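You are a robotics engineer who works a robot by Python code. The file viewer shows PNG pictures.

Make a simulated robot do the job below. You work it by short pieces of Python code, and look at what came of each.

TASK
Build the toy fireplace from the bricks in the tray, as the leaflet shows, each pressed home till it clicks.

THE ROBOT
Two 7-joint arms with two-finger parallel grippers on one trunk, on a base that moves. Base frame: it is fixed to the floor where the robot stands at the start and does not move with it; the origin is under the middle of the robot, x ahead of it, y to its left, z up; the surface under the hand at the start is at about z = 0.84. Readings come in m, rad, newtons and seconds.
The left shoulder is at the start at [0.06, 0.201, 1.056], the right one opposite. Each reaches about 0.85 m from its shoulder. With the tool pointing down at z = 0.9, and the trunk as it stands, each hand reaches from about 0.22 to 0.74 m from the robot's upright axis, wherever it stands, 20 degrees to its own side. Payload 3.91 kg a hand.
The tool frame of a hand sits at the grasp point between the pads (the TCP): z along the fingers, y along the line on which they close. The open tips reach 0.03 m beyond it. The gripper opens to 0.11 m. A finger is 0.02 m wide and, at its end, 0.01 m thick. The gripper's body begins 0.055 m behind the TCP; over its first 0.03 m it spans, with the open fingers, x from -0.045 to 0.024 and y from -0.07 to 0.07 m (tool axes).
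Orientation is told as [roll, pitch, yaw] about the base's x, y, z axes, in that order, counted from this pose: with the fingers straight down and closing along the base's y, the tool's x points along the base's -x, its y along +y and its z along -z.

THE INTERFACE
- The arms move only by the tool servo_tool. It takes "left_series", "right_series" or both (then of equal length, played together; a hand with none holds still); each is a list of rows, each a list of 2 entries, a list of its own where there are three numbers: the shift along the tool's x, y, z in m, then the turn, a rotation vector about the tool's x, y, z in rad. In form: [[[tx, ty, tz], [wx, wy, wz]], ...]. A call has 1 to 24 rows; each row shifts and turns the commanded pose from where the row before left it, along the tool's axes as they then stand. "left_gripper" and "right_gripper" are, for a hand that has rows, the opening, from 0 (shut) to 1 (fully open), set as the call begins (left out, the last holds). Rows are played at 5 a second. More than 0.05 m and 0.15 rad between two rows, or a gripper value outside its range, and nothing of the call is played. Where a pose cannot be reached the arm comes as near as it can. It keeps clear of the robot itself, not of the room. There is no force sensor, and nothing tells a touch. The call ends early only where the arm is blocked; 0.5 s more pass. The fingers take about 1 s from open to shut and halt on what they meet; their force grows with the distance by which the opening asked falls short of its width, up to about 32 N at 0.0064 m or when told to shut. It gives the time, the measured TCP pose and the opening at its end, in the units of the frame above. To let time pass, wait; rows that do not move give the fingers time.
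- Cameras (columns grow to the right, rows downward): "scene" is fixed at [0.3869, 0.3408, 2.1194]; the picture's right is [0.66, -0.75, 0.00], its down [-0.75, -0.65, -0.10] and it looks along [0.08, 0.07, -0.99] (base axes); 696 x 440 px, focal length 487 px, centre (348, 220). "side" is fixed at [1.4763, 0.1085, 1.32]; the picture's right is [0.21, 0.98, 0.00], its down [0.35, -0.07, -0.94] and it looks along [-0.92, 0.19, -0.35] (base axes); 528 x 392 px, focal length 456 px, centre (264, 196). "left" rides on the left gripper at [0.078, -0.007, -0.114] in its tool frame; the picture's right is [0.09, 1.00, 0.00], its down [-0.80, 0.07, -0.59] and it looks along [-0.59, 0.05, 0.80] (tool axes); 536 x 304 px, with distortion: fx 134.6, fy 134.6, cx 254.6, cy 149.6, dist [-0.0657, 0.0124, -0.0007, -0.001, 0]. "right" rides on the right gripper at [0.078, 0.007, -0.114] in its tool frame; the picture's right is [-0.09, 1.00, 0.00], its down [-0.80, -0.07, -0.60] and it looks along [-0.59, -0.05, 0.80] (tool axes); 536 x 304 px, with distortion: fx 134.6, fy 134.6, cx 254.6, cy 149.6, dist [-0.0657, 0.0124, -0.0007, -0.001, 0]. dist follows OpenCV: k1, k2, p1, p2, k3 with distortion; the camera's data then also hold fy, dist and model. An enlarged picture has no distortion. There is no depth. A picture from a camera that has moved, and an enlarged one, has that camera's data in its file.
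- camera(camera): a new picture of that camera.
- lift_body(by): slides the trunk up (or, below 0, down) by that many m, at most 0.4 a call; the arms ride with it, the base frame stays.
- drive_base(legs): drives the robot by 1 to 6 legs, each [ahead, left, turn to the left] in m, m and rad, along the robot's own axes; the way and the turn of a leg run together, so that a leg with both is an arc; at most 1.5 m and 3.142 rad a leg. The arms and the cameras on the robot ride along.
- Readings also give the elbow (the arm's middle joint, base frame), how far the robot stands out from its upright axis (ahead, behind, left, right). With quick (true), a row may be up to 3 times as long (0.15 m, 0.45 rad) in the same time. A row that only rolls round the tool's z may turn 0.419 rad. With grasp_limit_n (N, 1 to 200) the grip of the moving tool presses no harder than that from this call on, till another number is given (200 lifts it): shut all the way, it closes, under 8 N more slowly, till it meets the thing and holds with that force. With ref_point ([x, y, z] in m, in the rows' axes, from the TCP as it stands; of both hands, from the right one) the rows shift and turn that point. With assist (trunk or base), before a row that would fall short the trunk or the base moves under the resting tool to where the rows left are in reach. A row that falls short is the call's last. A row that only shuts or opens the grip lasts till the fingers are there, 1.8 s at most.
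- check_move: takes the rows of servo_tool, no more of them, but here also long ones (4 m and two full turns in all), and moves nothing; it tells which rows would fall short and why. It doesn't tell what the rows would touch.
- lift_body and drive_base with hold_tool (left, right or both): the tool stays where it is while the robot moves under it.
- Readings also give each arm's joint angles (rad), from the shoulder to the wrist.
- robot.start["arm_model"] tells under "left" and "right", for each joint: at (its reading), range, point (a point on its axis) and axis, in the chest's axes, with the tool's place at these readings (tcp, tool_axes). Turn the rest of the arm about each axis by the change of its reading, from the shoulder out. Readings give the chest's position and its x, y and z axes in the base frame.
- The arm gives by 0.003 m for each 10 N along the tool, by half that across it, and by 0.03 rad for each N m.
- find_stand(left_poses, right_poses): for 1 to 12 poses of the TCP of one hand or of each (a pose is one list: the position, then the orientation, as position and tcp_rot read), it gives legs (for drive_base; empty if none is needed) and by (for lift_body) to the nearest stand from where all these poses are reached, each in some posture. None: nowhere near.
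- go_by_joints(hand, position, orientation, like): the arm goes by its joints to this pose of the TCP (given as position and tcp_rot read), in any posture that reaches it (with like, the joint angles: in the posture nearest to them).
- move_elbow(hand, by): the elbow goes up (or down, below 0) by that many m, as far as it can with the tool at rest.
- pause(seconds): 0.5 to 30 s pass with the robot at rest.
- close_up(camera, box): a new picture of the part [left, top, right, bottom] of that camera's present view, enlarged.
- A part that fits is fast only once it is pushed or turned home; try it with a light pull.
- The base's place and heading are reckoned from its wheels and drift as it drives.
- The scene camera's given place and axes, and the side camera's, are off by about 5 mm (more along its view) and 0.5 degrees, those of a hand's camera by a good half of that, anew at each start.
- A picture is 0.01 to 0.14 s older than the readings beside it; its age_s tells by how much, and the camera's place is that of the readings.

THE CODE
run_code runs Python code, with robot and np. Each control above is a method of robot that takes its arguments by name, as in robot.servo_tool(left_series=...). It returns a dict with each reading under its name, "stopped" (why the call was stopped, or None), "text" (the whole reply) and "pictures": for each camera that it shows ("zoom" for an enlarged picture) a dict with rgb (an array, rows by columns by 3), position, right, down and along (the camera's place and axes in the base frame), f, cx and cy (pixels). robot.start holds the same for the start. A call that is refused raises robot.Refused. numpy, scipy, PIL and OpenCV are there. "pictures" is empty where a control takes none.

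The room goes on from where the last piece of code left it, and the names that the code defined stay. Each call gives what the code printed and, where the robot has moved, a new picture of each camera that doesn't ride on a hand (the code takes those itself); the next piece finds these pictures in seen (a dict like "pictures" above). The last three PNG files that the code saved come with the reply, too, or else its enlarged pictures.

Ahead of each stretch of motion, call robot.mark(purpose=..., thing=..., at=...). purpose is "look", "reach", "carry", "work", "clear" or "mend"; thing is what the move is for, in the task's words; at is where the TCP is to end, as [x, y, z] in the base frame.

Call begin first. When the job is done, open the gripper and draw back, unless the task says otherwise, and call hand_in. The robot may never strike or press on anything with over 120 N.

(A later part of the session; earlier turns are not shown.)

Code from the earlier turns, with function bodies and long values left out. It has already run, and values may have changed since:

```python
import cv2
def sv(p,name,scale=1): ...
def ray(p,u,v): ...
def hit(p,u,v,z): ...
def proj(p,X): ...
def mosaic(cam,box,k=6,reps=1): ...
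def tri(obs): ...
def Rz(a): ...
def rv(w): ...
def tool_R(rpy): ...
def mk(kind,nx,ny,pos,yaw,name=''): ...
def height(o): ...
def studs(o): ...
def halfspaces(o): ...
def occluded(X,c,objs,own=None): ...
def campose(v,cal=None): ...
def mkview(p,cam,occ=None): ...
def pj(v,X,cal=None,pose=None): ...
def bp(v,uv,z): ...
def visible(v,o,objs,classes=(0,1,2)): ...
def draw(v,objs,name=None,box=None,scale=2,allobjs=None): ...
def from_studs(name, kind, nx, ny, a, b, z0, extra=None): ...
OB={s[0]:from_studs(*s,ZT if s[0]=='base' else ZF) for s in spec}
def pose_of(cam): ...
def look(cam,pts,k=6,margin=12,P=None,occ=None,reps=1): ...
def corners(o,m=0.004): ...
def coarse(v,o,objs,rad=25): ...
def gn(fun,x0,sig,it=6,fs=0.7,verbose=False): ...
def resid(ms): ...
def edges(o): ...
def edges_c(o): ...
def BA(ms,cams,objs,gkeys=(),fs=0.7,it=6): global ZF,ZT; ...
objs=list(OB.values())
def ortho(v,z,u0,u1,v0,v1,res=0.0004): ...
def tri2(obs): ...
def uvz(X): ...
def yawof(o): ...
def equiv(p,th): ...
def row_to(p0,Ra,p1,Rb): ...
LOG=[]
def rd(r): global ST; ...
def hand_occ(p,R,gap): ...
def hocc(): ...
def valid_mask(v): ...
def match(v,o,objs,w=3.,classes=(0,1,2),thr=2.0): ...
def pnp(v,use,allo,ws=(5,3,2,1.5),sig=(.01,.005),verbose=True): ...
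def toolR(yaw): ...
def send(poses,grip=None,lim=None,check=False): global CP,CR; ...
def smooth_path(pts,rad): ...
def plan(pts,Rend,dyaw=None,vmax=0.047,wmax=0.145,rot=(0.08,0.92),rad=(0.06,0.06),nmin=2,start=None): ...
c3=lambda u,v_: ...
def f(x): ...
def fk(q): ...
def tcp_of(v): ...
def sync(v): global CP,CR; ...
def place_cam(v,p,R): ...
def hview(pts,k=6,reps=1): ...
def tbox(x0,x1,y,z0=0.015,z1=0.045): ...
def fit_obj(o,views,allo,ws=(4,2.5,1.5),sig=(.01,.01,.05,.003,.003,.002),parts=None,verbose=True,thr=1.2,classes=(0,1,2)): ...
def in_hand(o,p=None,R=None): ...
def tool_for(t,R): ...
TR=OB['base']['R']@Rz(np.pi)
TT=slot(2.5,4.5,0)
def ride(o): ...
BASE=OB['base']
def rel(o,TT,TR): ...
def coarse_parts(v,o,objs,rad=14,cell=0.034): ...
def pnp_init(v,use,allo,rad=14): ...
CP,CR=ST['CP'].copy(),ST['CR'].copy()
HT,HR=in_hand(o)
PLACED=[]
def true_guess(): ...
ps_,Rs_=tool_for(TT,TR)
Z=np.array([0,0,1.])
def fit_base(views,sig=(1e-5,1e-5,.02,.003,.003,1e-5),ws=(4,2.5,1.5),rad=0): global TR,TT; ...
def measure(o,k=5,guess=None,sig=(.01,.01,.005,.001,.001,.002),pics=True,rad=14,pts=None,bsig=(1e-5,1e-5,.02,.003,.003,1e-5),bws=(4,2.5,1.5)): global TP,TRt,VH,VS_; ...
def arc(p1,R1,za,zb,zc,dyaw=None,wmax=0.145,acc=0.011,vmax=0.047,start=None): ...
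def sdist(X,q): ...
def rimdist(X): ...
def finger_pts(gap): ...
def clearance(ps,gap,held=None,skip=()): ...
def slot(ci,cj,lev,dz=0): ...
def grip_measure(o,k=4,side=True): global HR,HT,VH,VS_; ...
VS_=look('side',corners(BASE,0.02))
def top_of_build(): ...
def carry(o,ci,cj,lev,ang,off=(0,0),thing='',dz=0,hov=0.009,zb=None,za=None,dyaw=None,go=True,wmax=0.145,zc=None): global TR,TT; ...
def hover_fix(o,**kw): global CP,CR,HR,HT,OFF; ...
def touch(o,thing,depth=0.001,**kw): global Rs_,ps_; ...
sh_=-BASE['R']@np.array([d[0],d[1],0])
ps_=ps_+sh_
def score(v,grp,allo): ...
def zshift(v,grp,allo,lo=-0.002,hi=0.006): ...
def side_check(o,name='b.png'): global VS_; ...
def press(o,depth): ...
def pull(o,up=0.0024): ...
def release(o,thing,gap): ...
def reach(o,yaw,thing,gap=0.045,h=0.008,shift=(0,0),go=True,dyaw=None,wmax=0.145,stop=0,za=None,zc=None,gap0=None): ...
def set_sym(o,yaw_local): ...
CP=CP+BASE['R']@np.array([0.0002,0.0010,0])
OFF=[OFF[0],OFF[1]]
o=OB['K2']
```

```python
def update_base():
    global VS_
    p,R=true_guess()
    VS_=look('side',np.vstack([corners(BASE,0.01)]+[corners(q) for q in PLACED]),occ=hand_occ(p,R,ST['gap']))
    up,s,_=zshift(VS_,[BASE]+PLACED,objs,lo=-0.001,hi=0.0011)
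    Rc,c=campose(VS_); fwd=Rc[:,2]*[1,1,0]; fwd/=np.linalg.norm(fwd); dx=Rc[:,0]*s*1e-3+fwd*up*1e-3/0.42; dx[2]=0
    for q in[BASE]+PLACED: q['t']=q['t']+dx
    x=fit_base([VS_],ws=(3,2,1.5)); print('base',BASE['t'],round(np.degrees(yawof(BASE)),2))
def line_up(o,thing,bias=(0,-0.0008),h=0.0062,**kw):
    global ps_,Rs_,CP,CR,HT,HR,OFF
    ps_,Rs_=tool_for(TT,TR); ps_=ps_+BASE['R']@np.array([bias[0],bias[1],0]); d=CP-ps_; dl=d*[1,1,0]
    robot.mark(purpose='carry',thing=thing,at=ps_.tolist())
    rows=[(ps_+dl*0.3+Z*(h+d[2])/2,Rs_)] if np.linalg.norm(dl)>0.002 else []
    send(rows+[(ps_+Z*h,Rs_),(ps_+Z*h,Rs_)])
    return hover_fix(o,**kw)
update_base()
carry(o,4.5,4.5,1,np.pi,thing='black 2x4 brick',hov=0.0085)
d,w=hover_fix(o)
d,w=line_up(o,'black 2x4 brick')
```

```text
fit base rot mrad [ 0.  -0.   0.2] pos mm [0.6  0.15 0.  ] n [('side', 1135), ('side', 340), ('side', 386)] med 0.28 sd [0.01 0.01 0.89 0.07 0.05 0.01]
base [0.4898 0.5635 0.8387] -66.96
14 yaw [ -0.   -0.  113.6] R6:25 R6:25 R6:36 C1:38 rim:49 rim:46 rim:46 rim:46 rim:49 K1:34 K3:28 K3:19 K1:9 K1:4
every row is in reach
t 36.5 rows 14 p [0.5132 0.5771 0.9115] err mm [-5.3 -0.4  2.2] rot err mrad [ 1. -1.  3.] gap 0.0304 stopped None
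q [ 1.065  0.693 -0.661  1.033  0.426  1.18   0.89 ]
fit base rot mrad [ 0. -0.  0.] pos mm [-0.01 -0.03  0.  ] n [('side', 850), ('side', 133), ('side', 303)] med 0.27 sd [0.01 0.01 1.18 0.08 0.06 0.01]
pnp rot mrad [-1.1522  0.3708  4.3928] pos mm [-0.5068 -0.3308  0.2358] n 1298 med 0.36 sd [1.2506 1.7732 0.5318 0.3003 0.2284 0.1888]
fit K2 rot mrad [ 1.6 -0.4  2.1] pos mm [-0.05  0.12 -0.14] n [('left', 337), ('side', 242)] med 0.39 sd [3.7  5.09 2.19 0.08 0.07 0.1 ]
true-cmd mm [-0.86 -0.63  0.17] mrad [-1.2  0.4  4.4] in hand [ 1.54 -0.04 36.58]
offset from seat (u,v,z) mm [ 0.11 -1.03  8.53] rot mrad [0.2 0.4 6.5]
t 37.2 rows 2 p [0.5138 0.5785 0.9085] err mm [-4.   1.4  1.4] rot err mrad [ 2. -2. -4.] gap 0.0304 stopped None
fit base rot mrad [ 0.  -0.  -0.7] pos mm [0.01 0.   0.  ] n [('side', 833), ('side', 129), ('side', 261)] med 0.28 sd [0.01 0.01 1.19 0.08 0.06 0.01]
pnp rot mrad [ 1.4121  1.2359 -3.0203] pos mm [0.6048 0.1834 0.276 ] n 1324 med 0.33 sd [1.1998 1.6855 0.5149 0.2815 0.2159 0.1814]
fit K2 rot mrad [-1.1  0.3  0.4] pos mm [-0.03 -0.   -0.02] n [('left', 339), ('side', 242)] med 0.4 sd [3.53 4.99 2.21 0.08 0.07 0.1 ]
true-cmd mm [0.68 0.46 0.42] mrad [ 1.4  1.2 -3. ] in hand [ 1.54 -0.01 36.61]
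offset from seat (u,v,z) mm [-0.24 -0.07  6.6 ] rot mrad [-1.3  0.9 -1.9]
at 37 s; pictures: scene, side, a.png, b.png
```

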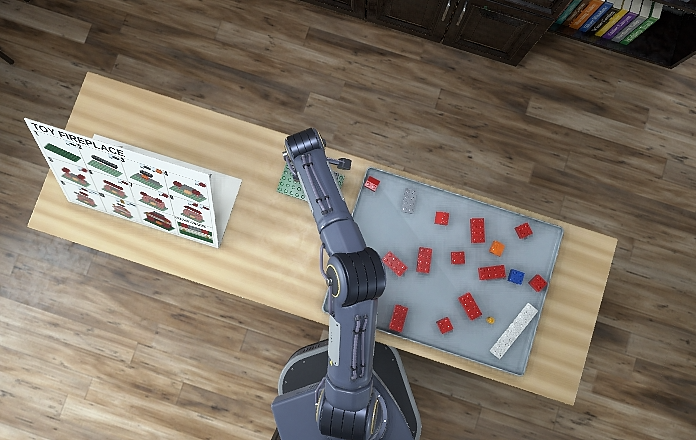

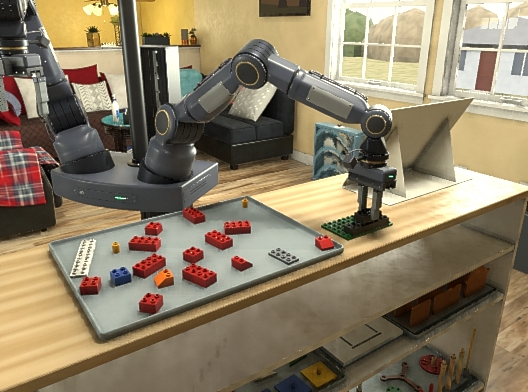

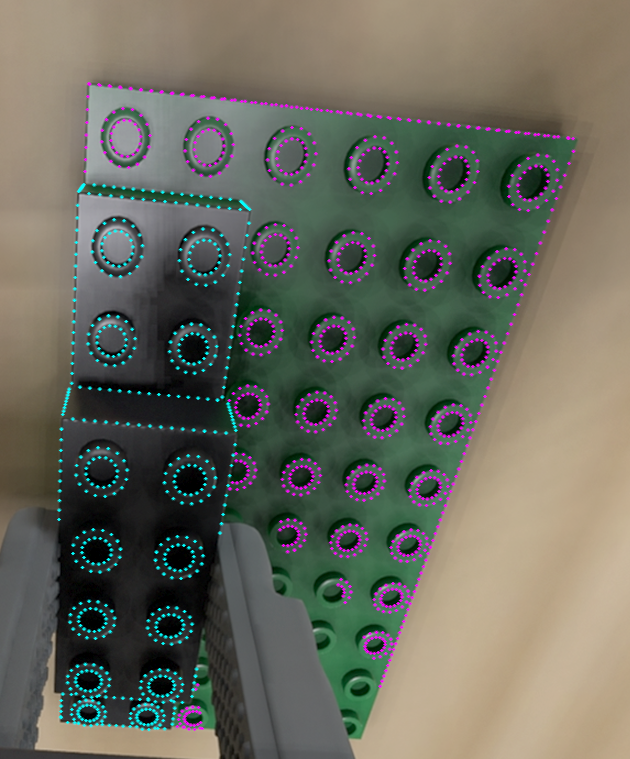

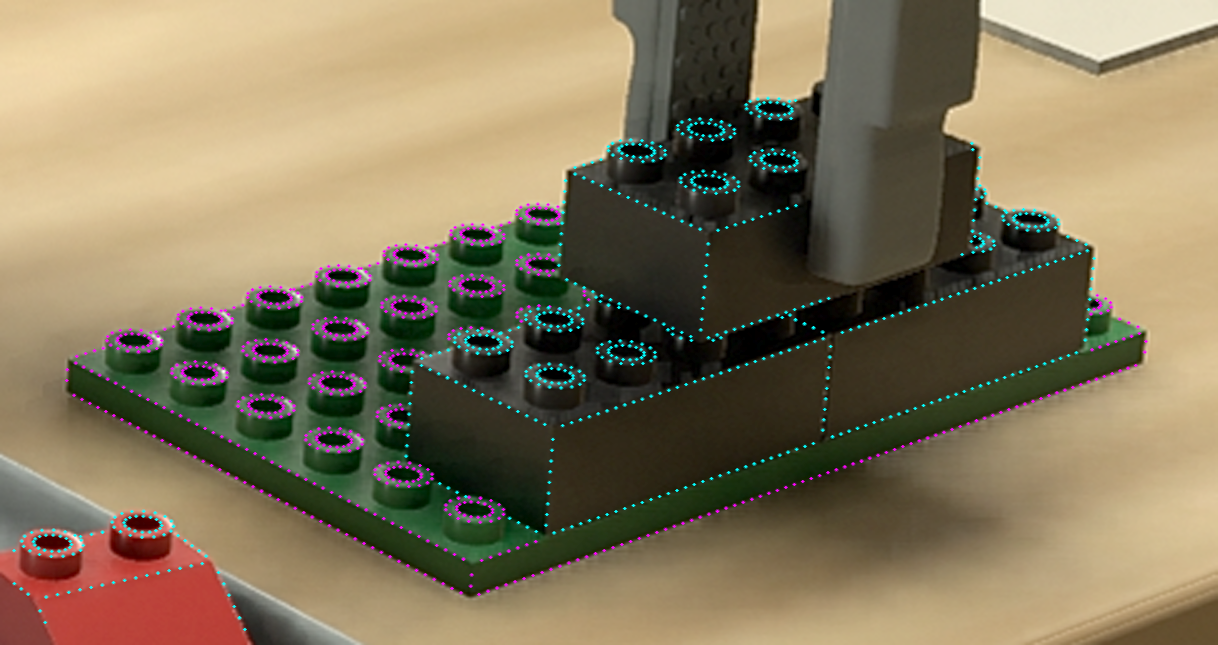

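```python
def engage(o,thing,bias=(0,-0.0003),**kw):
    global ps_,Rs_
    ps_,Rs_=tool_for(TT,TR); ps_=ps_+BASE['R']@np.array([bias[0],bias[1],0])
    robot.mark(purpose='work',thing=thing,at=ps_.tolist())
    send([(ps_+Z*0.0052,Rs_),(ps_+Z*0.0035,Rs_),(ps_+Z*0.0015,Rs_)])
    d,w=measure(o,**kw)
    ok=np.hypot(d[0],d[1])<0.0005 and d[2]<0.0040 and abs(w[2])<0.015
    print('engaged',ok); return ok
if engage(o,'black 2x4 brick'):
    if press(o,0.0125): print('holds',pull(o))
```

```text
t 38.0 rows 3 p [0.5149 0.5778 0.9063] err mm [-3.4  0.6  3.9] rot err mrad [ 1. -2. -3.] gap 0.0304 stopped None
fit base rot mrad [ 0.  -0.   1.8] pos mm [0.22 0.14 0.  ] n [('side', 834), ('side', 126), ('side', 249)] med 0.27 sd [0.01 0.01 1.2  0.08 0.06 0.01]
pnp rot mrad [-1.3289 -0.1142  2.06  ] pos mm [-0.5071  0.9569 -0.6974] n 1304 med 0.36 sd [1.3117 1.7335 0.5186 0.2818 0.2322 0.1891]
fit K2 rot mrad [ 0.1  0.7 -0.4] pos mm [ 0.01 -0.05  0.08] n [('left', 336), ('side', 241)] med 0.35 sd [3.46 4.92 2.17 0.08 0.07 0.1 ]
true-cmd mm [0.64 0.33 2.1 ] mrad [-1.   1.4  0.1] in hand [ 1.59  0.01 36.53]
offset from seat (u,v,z) mm [0.09 0.07 3.68] rot mrad [-2.3  0.  -2. ]
engaged True
t 39.0 rows 4 p [0.5149 0.5798 0.9018] err mm [-3.4  2.6 13.4] rot err mrad [ -0. -10.  -1.] gap 0.0304 stopped None
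drop mm 4.5
side view: build up/side (np.float64(0.0), np.float64(0.2), 2.99)  brick up/side (np.float64(0.0), np.float64(0.2), 2.72)  gap mm 0.0
t 40.2 rows 3 p [0.5145 0.5795 0.9029] err mm [-3.8  2.3 -0.4] rot err mrad [ 1. -5. -2.] gap 0.0304 stopped None
side view: build up/side (np.float64(1.8), np.float64(0.4), 2.97)  brick up/side (np.float64(1.8), np.float64(0.6), 2.78)  gap mm 0.0
holds True
at 40 s; pictures: scene, side, a.png, b.png
```

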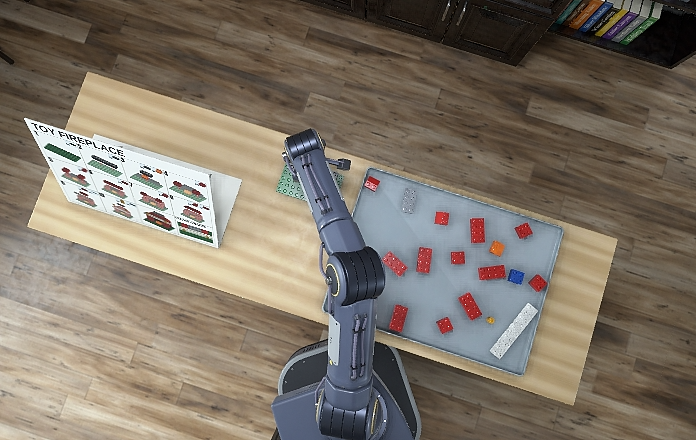

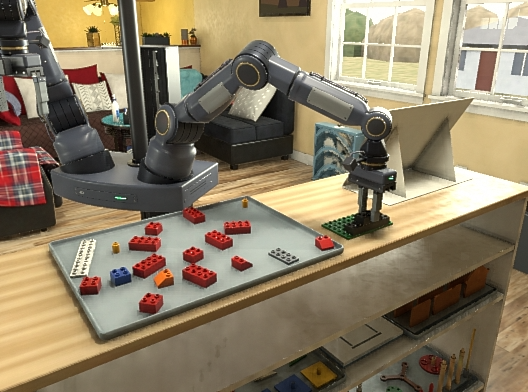

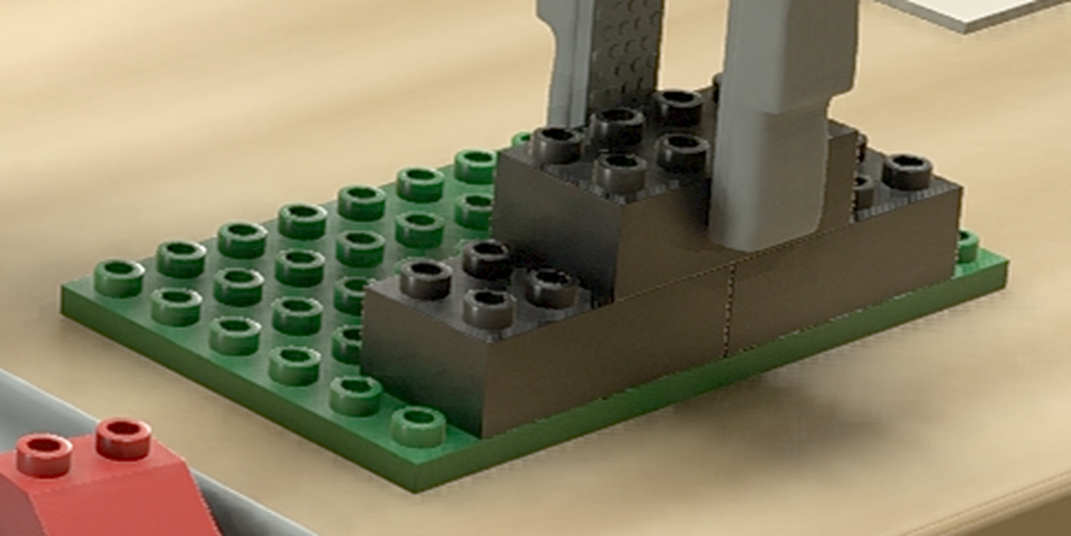

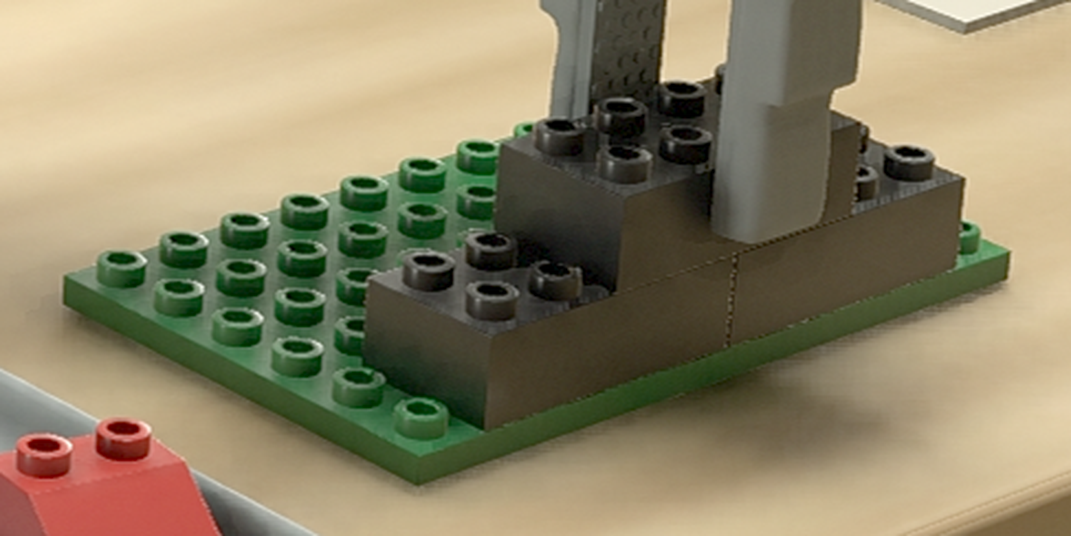

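```python
release(o,'black 2x4 brick',0.044)
o=OB['O']
reach(o,yawof(o)+np.pi,'orange slope',gap=0.044,h=0.0085,shift=(-0.001,0))
send([(CP,CR)],grip=0); grip_measure(o,k=5)
update_base()
```

```text
t 40.8 rows 2 p [0.5144 0.5784 0.9013] err mm [-3.9  1.2  1. ] rot err mrad [ 2. -7. -2.] gap 0.0304 stopped None
t 41.7 rows 1 p [0.5142 0.5808 0.9   ] err mm [-4.1  3.6 -0.3] rot err mrad [ 1. -5. -2.] gap 0.0443 stopped None
18 yaw 106.1 K2:5 K2:7 K2:17 K2:25 K1:48 S1:47 S1:47 GP:59 GP:59 S2:47 S2:47 R3:46 R3:43 O:34 O:18 O:7 O:6 O:6
every row is in reach
t 45.6 rows 18 p [0.6756 0.0833 0.8843] err mm [-3.9  1.1  1.1] rot err mrad [-0. -2.  4.] gap 0.0443 stopped None
q [ 0.014  0.85  -0.651  1.271  0.192  0.977  1.85 ]
t 47.0 rows 1 p [0.6755 0.0833 0.8848] err mm [-4.   1.1  1.6] rot err mrad [ 5. -5.  3.] gap 0.0307 stopped None
coarse [-1 -2] [ 0.4 -0.3  0.3]
fit O rot mrad [-0.1  0.1 -4.8] pos mm [-0.12 -0.19  0.58] n [('left', 135)] med 0.27 sd [3.82 3.92 6.15 0.12 0.23 0.42]
in hand [ 1.51 -0.04 38.19] [    0.1    -0.1 -3136.8]
fit base rot mrad [ 0.  -0.  -0.2] pos mm [0.31 0.16 0.  ] n [('side', 864), ('side', 110), ('side', 232), ('side', 385)] med 0.28 sd [0.01 0.01 1.05 0.07 0.05 0.01]
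base [0.4895 0.5645 0.8387] -66.91
at 47 s; pictures: scene, side, a.png
```

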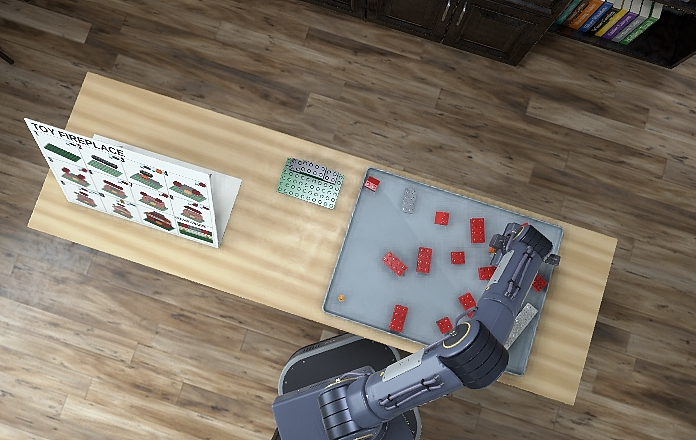

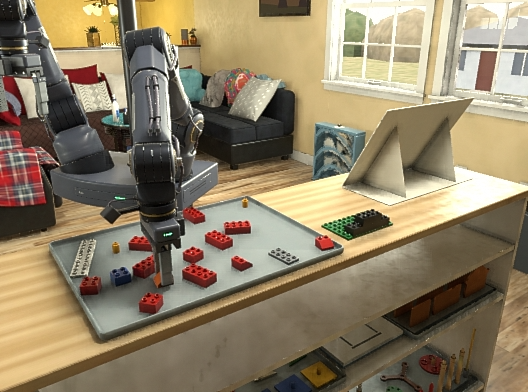

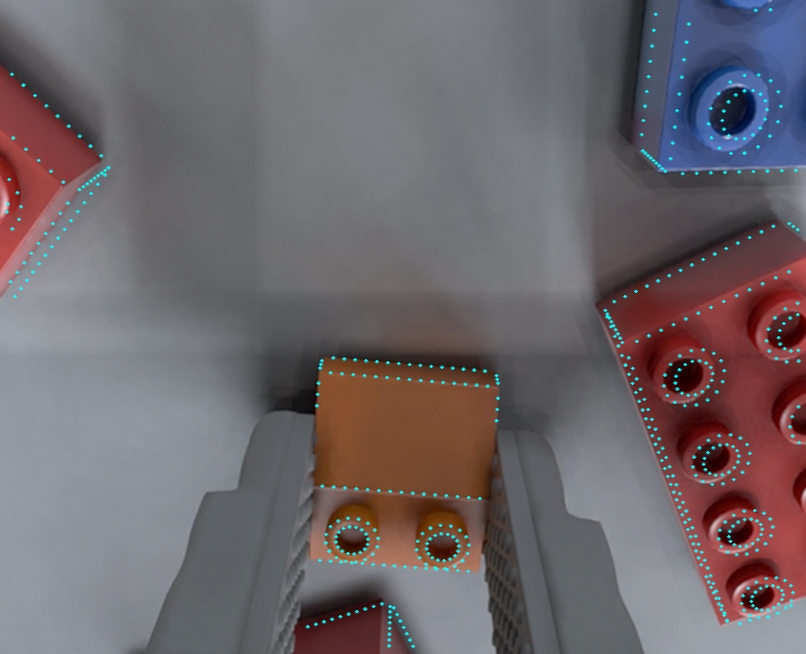

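```python
carry(o,4.5,2.5,0,-np.pi/2,off=(0,-0.0045),thing='orange slope',hov=0.009)
d,w=hover_fix(o)
d,w=line_up(o,'orange slope',bias=(0,-0.001))
```

```text
20 yaw [-0.  -0.  23.4] R4:16 R4:18 R3:26 R3:33 R3:44 R3:48 S2:48 S2:48 GP:60 GP:60 S1:55 S1:52 K1:50 K2:28 K2:22 K2:13 K2:4 K2:4 K2:4 K2:4
every row is in reach
t 51.5 rows 20 p [0.482  0.5639 0.8926] err mm [-4.7  0.5  0.3] rot err mrad [ 3. -9.  2.] gap 0.0307 stopped None
q [ 1.178  0.586 -0.424  1.227  0.246  1.016 -0.649]
fit base rot mrad [ 0.  -0.   0.3] pos mm [-0. -0.  0.] n [('side', 727), ('side', 110), ('side', 232), ('side', 385)] med 0.3 sd [0.01 0.01 1.19 0.08 0.06 0.01]
pnp rot mrad [ 3.591  -6.3246  2.0952] pos mm [-1.8686 -0.9098 -1.4258] n 1412 med 0.28 sd [1.255  1.7167 0.5144 0.2653 0.2275 0.1583]
fit O rot mrad [-0.1  2.4 -0.3] pos mm [-0.1  -0.07  0.08] n [('left', 132), ('side', 23)] med 0.3 sd [7.23 7.72 4.34 0.13 0.12 0.23]
true-cmd mm [-1.24 -0.36 -0.84] mrad [ 3.6 -6.3  2.1] in hand [ 1.65 -0.06 38.11]
offset from seat (u,v,z) mm [-0.17 -5.64  8.23] rot mrad [5.  1.7 1.5]
t 52.2 rows 3 p [0.4883 0.5667 0.8908] err mm [-1.7  1.9  1.3] rot err mrad [-2.  2. -1.] gap 0.0307 stopped None
fit base rot mrad [ 0.  -0.   3.8] pos mm [0.58 0.1  0.  ] n [('side', 719), ('side', 108), ('side', 232), ('side', 383)] med 0.29 sd [0.01 0.01 1.19 0.08 0.06 0.01]
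pnp rot mrad [-2.7856  2.6565  1.2852] pos mm [1.8727 1.0292 0.7455] n 1495 med 0.28 sd [1.182  1.651  0.4758 0.2546 0.2105 0.1404]
fit O rot mrad [-0.1  0.8 -0.1] pos mm [ 0.02  0.02 -0.13] n [('left', 127)] med 0.24 sd [7.64 8.24 4.34 0.22 0.15 0.46]
true-cmd mm [1.53 0.81 0.45] mrad [-2.8  2.7  1.3] in hand [ 1.63 -0.05 38.24]
offset from seat (u,v,z) mm [-0.23  0.04  6.53] rot mrad [-4.3 -1.3 -2.6]
at 52 s; pictures: scene, side, a.png, b.png
```

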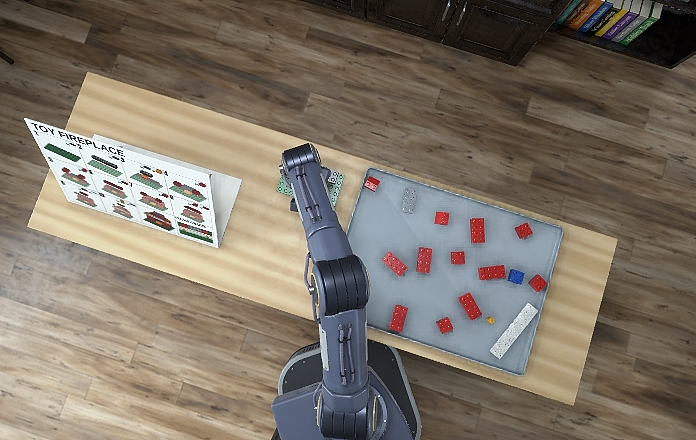

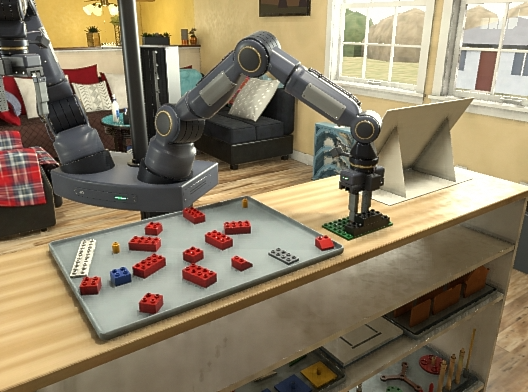

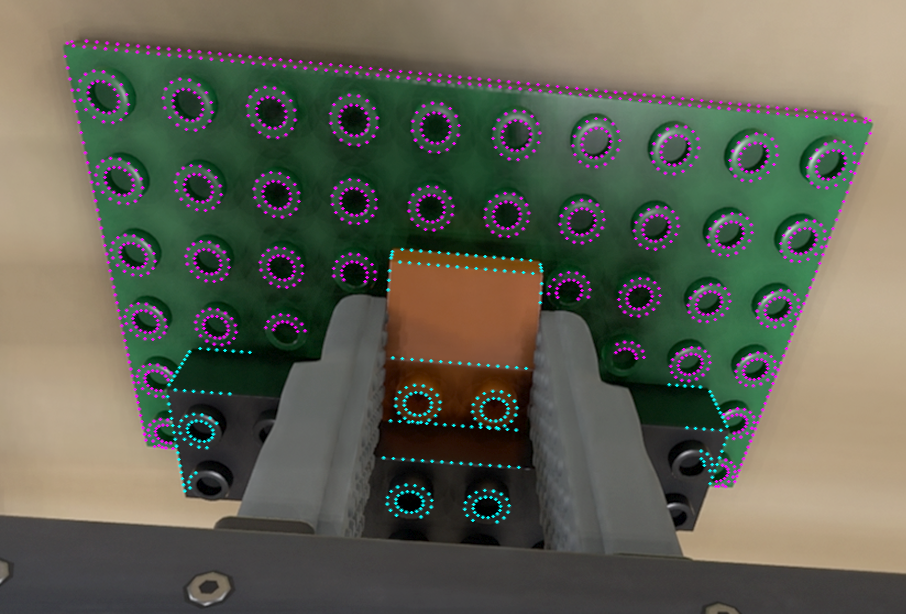

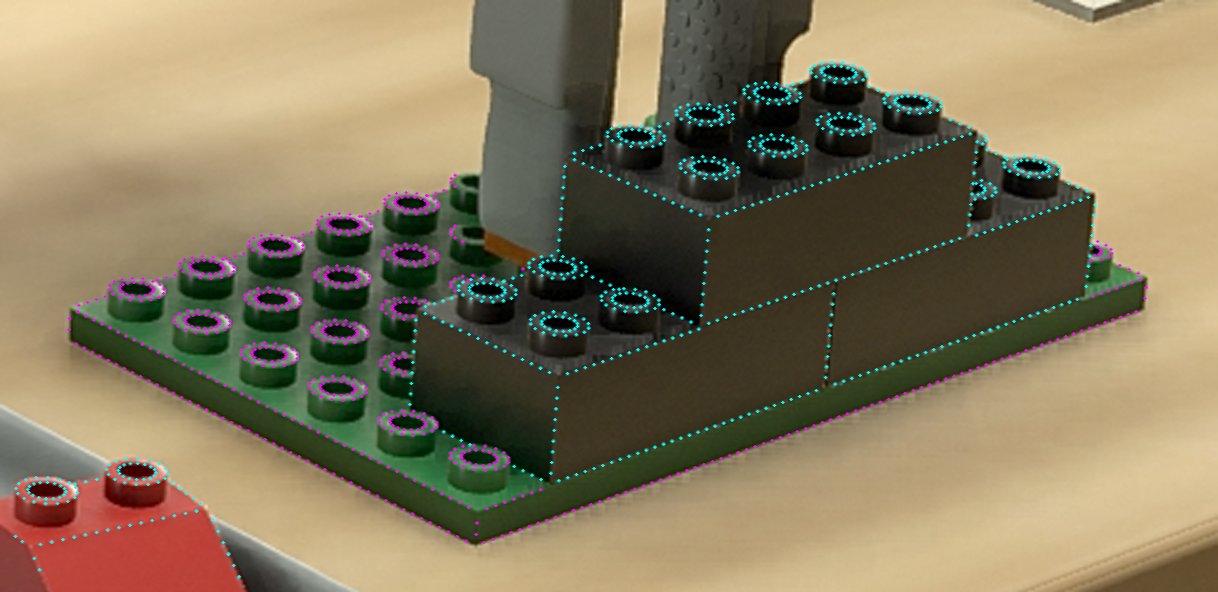

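```python
def press(o,depth,**kw):
    z0=ST['p'][2]; top=(CP-ps_)[2]
    n=max(2,int(np.ceil((top+depth)/0.004)))
    send([(ps_+Z*(top-(top+depth)*np.sin(k/n*np.pi/2)),Rs_) for k in range(1,n+1)])
    print('drop mm',round((z0-ST['p'][2])*1e3,1))
    d,w=measure(o,**kw); ok=d[2]<0.0008 and not ST['stopped']; print('home',ok); return ok
def pull(o,up=0.0026):
    global VS_
    send([(ps_+Z*(CP-ps_)[2]*0.4,Rs_),(ps_+Z*0.0005,Rs_),(ps_+Z*up,Rs_)])
    o['t']=TT.copy(); o['R']=TR.copy(); p,R=true_guess()
    VS_=look('side',np.vstack([corners(BASE),corners(o,0.01)]+[corners(q) for q in PLACED]),occ=hand_occ(p,R,ST['gap']))
    a=zshift(VS_,[BASE]+PLACED,objs); print('side view: build rose mm',a)
    sv((255*(VS_['rgb']/255.)**0.6).astype(np.uint8),'c.png',2)
    return a[0]>0.9
if engage(o,'orange slope'):
    if press(o,0.007): print('holds',pull(o))
```

```text
t 53.0 rows 3 p [0.4883 0.5651 0.8886] err mm [-2.8 -0.1  3.7] rot err mrad [-1.  1. -5.] gap 0.0307 stopped None
fit base rot mrad [ 0.  -0.   1.8] pos mm [0.57 0.37 0.  ] n [('side', 713), ('side', 109), ('side', 230), ('side', 383)] med 0.28 sd [0.01 0.01 1.17 0.08 0.06 0.01]
pnp rot mrad [-0.3602  1.9983  0.1691] pos mm [ 0.7118  1.5888 -0.5051] n 1465 med 0.28 sd [1.1482 1.61   0.4633 0.2442 0.2028 0.1374]
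fit O rot mrad [-0.6  0.5  0. ] pos mm [ 0.04  0.05 -0.04] n [('left', 130)] med 0.26 sd [7.74 8.24 4.34 0.22 0.16 0.46]
true-cmd mm [0.83 0.41 2.16] mrad [-2.5  3.6 -2.4] in hand [ 1.57 -0.02 38.28]
offset from seat (u,v,z) mm [ 0.07 -0.15  3.63] rot mrad [-5.  -1.2 -4.2]
engaged True
t 53.8 rows 3 p [0.4873 0.5659 0.8854] err mm [-3.8  0.7  9. ] rot err mrad [ 3. -6. -3.] gap 0.0307 stopped None
drop mm 3.2
fit base rot mrad [ 0.  -0.   0.1] pos mm [ 0.02 -0.03  0.  ] n [('side', 710), ('side', 108), ('side', 231), ('side', 383)] med 0.29 sd [0.01 0.01 1.19 0.08 0.06 0.01]
pnp rot mrad [ 0.4678 -0.3361 -1.9212] pos mm [ 1.0399  0.669  -0.6706] n 1457 med 0.28 sd [1.1415 1.5699 0.4678 0.2319 0.1978 0.1363]
fit O rot mrad [ 0.  -0.7  0.4] pos mm [ 0.11  0.03 -0.16] n [('left', 134)] med 0.27 sd [7.72 8.17 4.34 0.22 0.15 0.45]
true-cmd mm [0.5  0.24 7.49] mrad [ 2.5 -5.6 -2.5] in hand [ 1.51 -0.07 38.4 ]
offset from seat (u,v,z) mm [ 0.08 -0.06  0.32] rot mrad [ 6.8 -0.2 -4.1]
home True
t 54.7 rows 3 p [0.486  0.5667 0.8867] err mm [-5.1  1.5  0.7] rot err mrad [ 2. -3. -4.] gap 0.0307 stopped None
side view: build rose mm (np.float64(2.2), np.float64(-0.4), 2.95)
holds True
at 55 s; pictures: scene, side, a.png, b.png, c.png
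```

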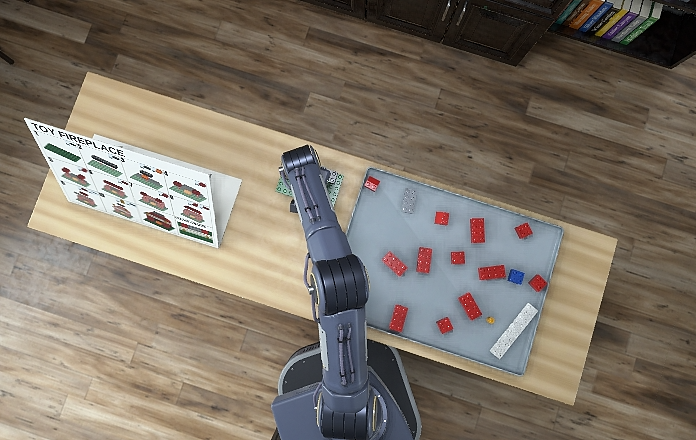

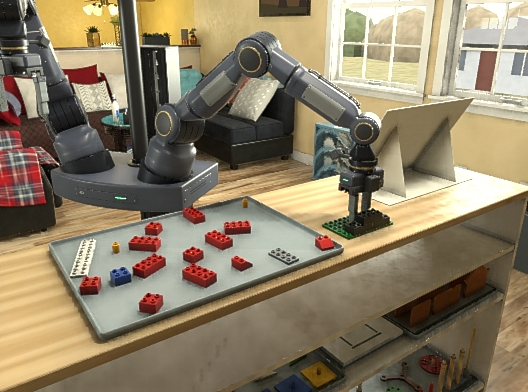

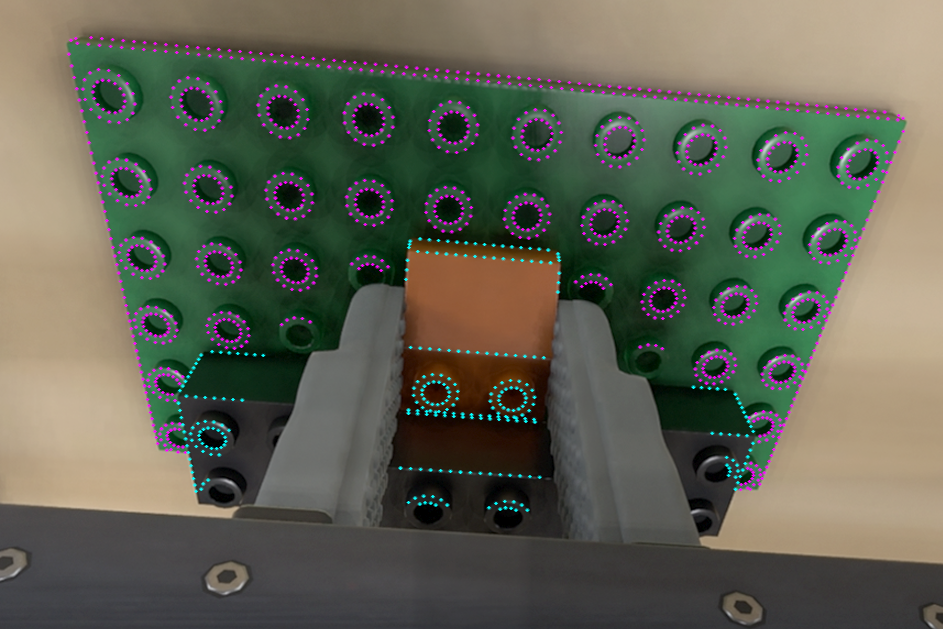

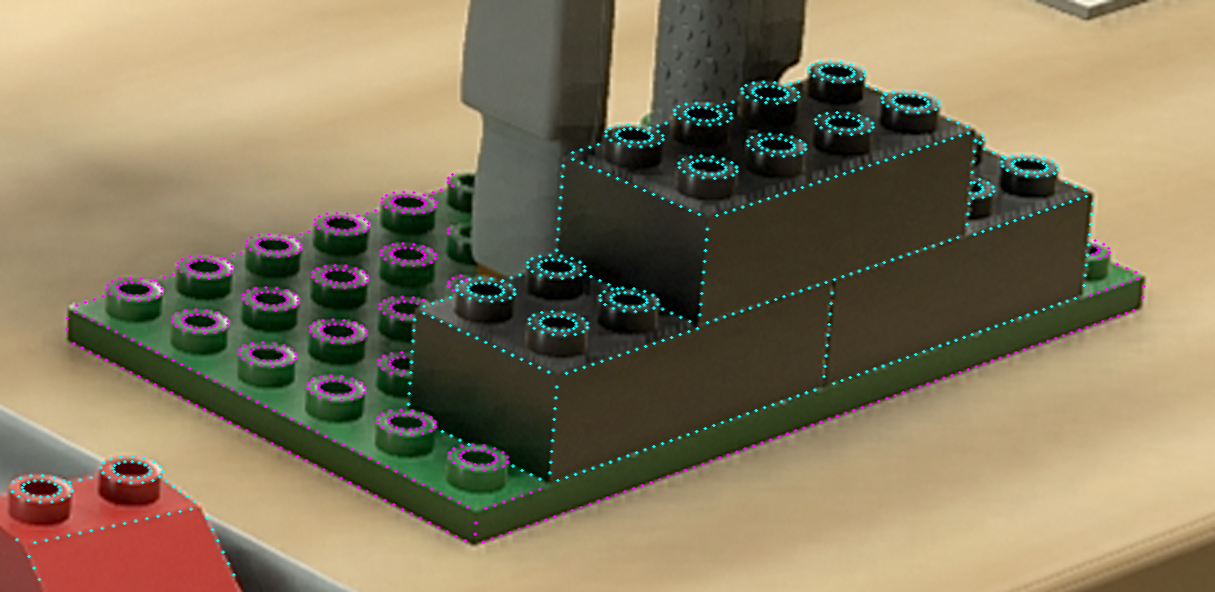

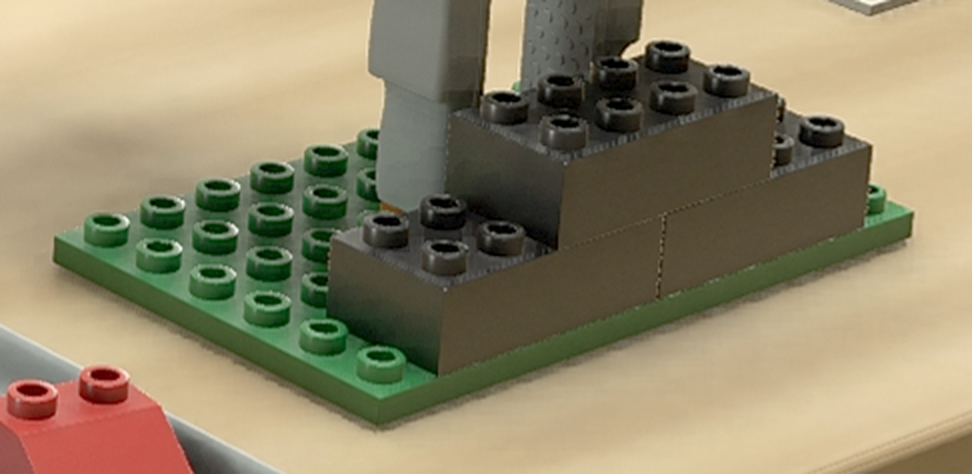

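```python
release(o,'orange slope',0.043)
o=OB['Q1']; set_sym(o,np.pi/2)
reach(o,yawof(o),'red 2x2 brick',gap=0.044,h=0.0085)
send([(CP,CR)],grip=0); grip_measure(o,k=5)
update_base()
ps=carry(o,1.5,2.5,0,np.pi/2,off=(-0.0005,-0.004),thing='red 2x2 brick',hov=0.009,go=False)
```

```text
t 55.4 rows 2 p [0.4854 0.5669 0.8844] err mm [-5.7  1.7  1.6] rot err mrad [ 4. -4. -5.] gap 0.0307 stopped None
t 56.2 rows 1 p [0.4859 0.5666 0.8844] err mm [-5.2  1.4  1.6] rot err mrad [ 2. -2. -3.] gap 0.0435 stopped None
17 yaw 43.1 K1:5 K2:5 K2:9 K2:21 K2:30 K2:47 rim:58 rim:59 GP:65 R2:53 R2:47 R2:42 Q1:32 Q1:18 Q1:7 Q1:6 Q1:6
every row is in reach
t 59.9 rows 17 p [0.5884 0.1441 0.8849] err mm [-5.4  0.1  1.7] rot err mrad [ 0.  4. -4.] gap 0.0435 stopped None
q [ 0.161  0.557 -0.438  1.681 -0.11   0.775  0.833]
t 60.9 rows 1 p [0.5884 0.1442 0.8853] err mm [-5.4  0.2  2.1] rot err mrad [ 1. -3. -4.] gap 0.0304 stopped None
coarse [-1  9] [-1.6 -0.1 -1.3]
fit Q1 rot mrad [ 0.3 -0.3 -0.5] pos mm [ 0.86  0.8  -2.05] n [('left', 182)] med 0.36 sd [3.72 3.69 5.76 0.21 0.23 0.48]
in hand [-2.76 -0.04 39.24] [-0.  -0.5  0.5]
fit base rot mrad [ 0.  -0.  -0.3] pos mm [0.36 0.19 0.  ] n [('side', 859), ('side', 108), ('side', 231), ('side', 381)] med 0.28 sd [0.01 0.01 1.06 0.07 0.05 0.01]
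base [0.4888 0.5642 0.8387] -66.58
19 yaw [-0.   0.  23.5] R3:29 R3:29 R3:35 R2:47 R2:44 R2:48 R2:56 GP:67 rim:62 rim:59 K2:53 K2:34 K2:29 K2:23 K2:13 K2:4 K2:4 K3:4 K3:4
every row is in reach
at 61 s; pictures: scene, side, a.png
```

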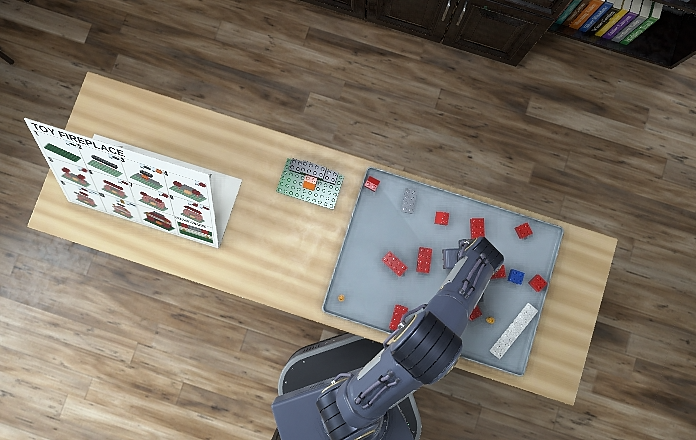

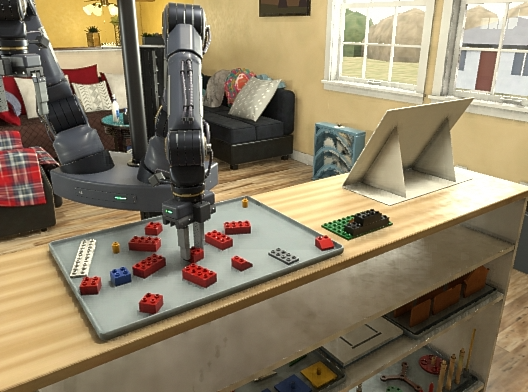

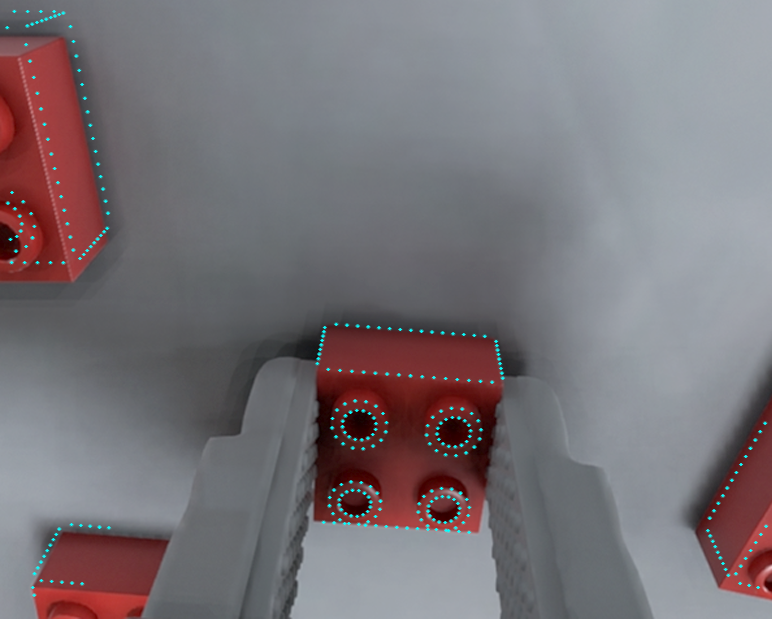

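```python
RD0=np.array([-0.0032,0.0010,0.0010])
def recenter(n=2,z=True):
    global CP
    e=np.mean([s_['p']-s_['CP'] for s_ in LOG[-n:]],0)-RD0
    if not z: e[2]=0
    print('recentre mm',np.round(e*1e3,1)); CP=CP+e
recenter()
carry(o,1.5,2.5,0,np.pi/2,off=(-0.001,-0.004),thing='red 2x2 brick',hov=0.009)
d,w=hover_fix(o)
d,w=line_up(o,'red 2x2 brick',bias=(0,-0.0017))
```

```text
recentre mm [-2.2 -0.9  0.9]
19 yaw [-0.   0.  23.5] R3:31 R3:31 R3:37 R2:46 R2:44 R2:48 R2:56 GP:68 rim:62 rim:59 K2:53 K2:34 K2:29 K2:23 K2:13 K2:4 K2:4 K3:4 K3:4
every row is in reach
t 65.0 rows 19 p [0.4617 0.6106 0.8952] err mm [-1.5  4.1  1.8] rot err mrad [-1.  0. -5.] gap 0.0304 stopped None
q [ 1.281  0.66  -0.449  1.072  0.312  1.115 -0.752]
fit base rot mrad [ 0.  -0.   0.1] pos mm [ 0.03 -0.05  0.  ] n [('side', 829), ('side', 109), ('side', 230), ('side', 380)] med 0.3 sd [0.01 0.01 1.1  0.07 0.06 0.01]
pnp rot mrad [-2.3708  2.6358 -4.7672] pos mm [1.3403 3.395  0.6893] n 1565 med 0.28 sd [1.1369 1.422  0.5123 0.2163 0.2152 0.1646]
fit Q1 rot mrad [-1.6  1.5 -0.5] pos mm [ 0.38  0.13 -0.77] n [('left', 186), ('side', 65)] med 0.34 sd [6.74 5.97 3.94 0.1  0.12 0.14]
true-cmd mm [1.22 2.79 0.41] mrad [-2.4  2.6 -4.8] in hand [-3.14 -0.07 40.01]
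offset from seat (u,v,z) mm [-3.04 -1.52  8.63] rot mrad [-5.4 -2.  -5.5]
t 65.9 rows 3 p [0.46   0.6052 0.8918] err mm [-5.3 -1.   0.5] rot err mrad [ 3. -7.  3.] gap 0.0304 stopped None
fit base rot mrad [ 0.  -0.   0.2] pos mm [-0.06 -0.    0.  ] n [('side', 831), ('side', 109), ('side', 230), ('side', 380)] med 0.3 sd [0.01 0.01 1.1  0.07 0.06 0.01]
pnp rot mrad [ 1.1035 -2.8599  3.9607] pos mm [-0.7462 -2.0655 -1.0949] n 1496 med 0.27 sd [1.2857 1.4389 0.5462 0.2149 0.239  0.1608]
fit Q1 rot mrad [-0.8  0.6 -0.2] pos mm [-0.03 -0.02  0.15] n [('left', 188), ('side', 40)] med 0.35 sd [6.82 6.16 3.99 0.11 0.12 0.16]
true-cmd mm [-0.58 -1.66 -0.85] mrad [ 1.1 -2.9  4. ] in hand [-3.1  -0.09 39.86]
offset from seat (u,v,z) mm [ 1.32 -2.75  5.51] rot mrad [ 2.2 -0.6  3.5]
at 66 s; pictures: scene, side, a.png, b.png
```

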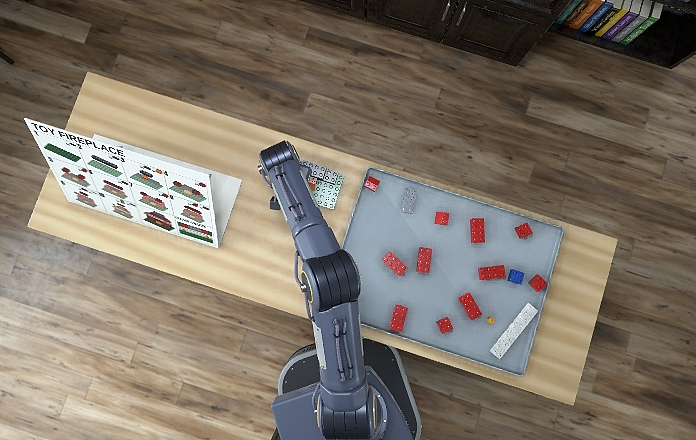

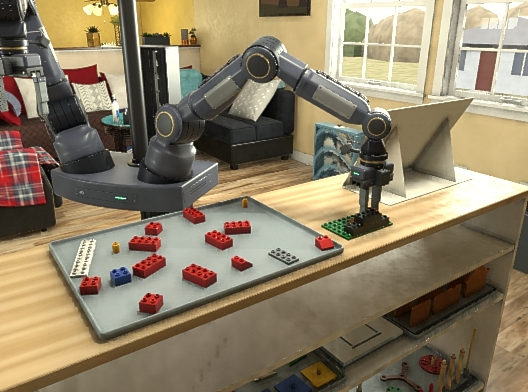

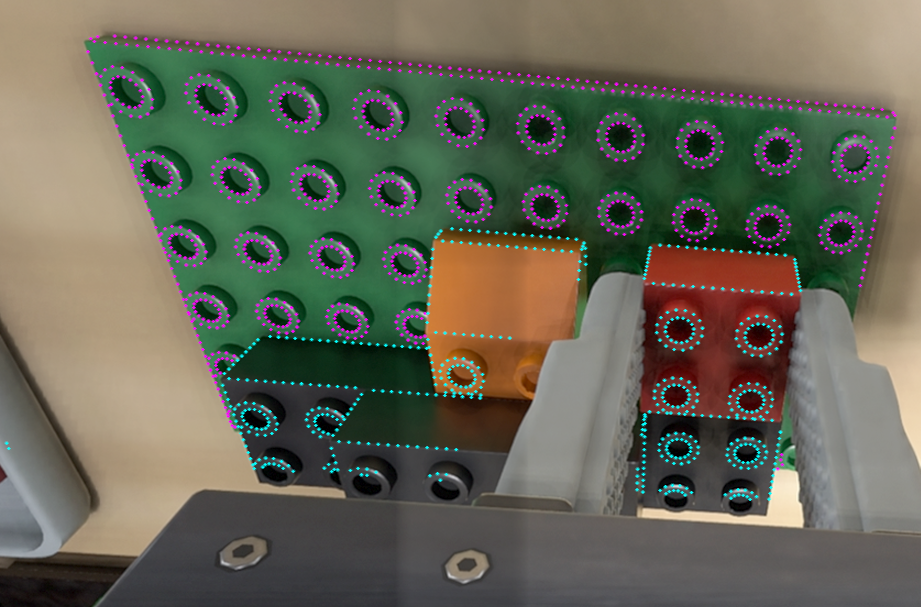

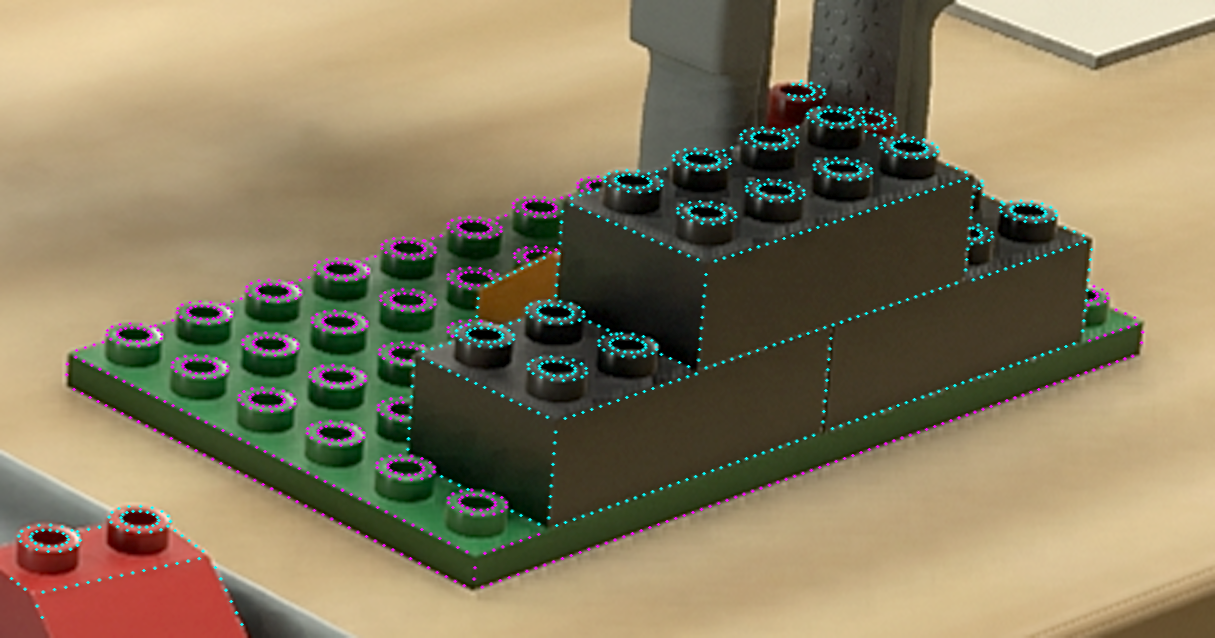

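```python
def nudge(o,d,thing,gain=0.7,h=0.0057,aim=(0,-0.0003),**kw):
    dd=BASE['R']@np.array([(aim[0]-d[0])*gain,(aim[1]-d[1])*gain,0])+Z*min(0.0005,h-d[2])
    robot.mark(purpose='carry',thing=thing,at=tool_for(TT,TR)[0].tolist())
    send([(CP+dd*0.6,CR),(CP+dd,CR)])
    return hover_fix(o,**kw)
d,w=nudge(o,d,'red 2x2 brick')
```

```text
t 66.5 rows 2 p [0.4618 0.605  0.8913] err mm [-4.1 -1.1  0.6] rot err mrad [-1.  0. -2.] gap 0.0304 stopped None
fit base rot mrad [ 0.  -0.  -0.1] pos mm [ 0.05 -0.    0.  ] n [('side', 827), ('side', 109), ('side', 232), ('side', 381)] med 0.3 sd [0.01 0.01 1.1  0.07 0.06 0.01]
pnp rot mrad [-0.8034  1.3451 -0.535 ] pos mm [ 0.8584 -0.7865 -0.17  ] n 1509 med 0.26 sd [1.2322 1.4356 0.5255 0.2144 0.228  0.1577]
fit Q1 rot mrad [-0.1 -0.6 -0.5] pos mm [-0.04 -0.03  0.09] n [('left', 189), ('side', 41)] med 0.31 sd [6.73 6.02 3.94 0.11 0.11 0.16]
true-cmd mm [ 0.73 -0.91 -0.3 ] mrad [-0.8  1.3 -0.5] in hand [-3.06 -0.1  39.77]
offset from seat (u,v,z) mm [ 1.52 -0.89  5.48] rot mrad [ 1.2 -1.2  2.6]
at 67 s; pictures: scene, side, a.png, b.png
```

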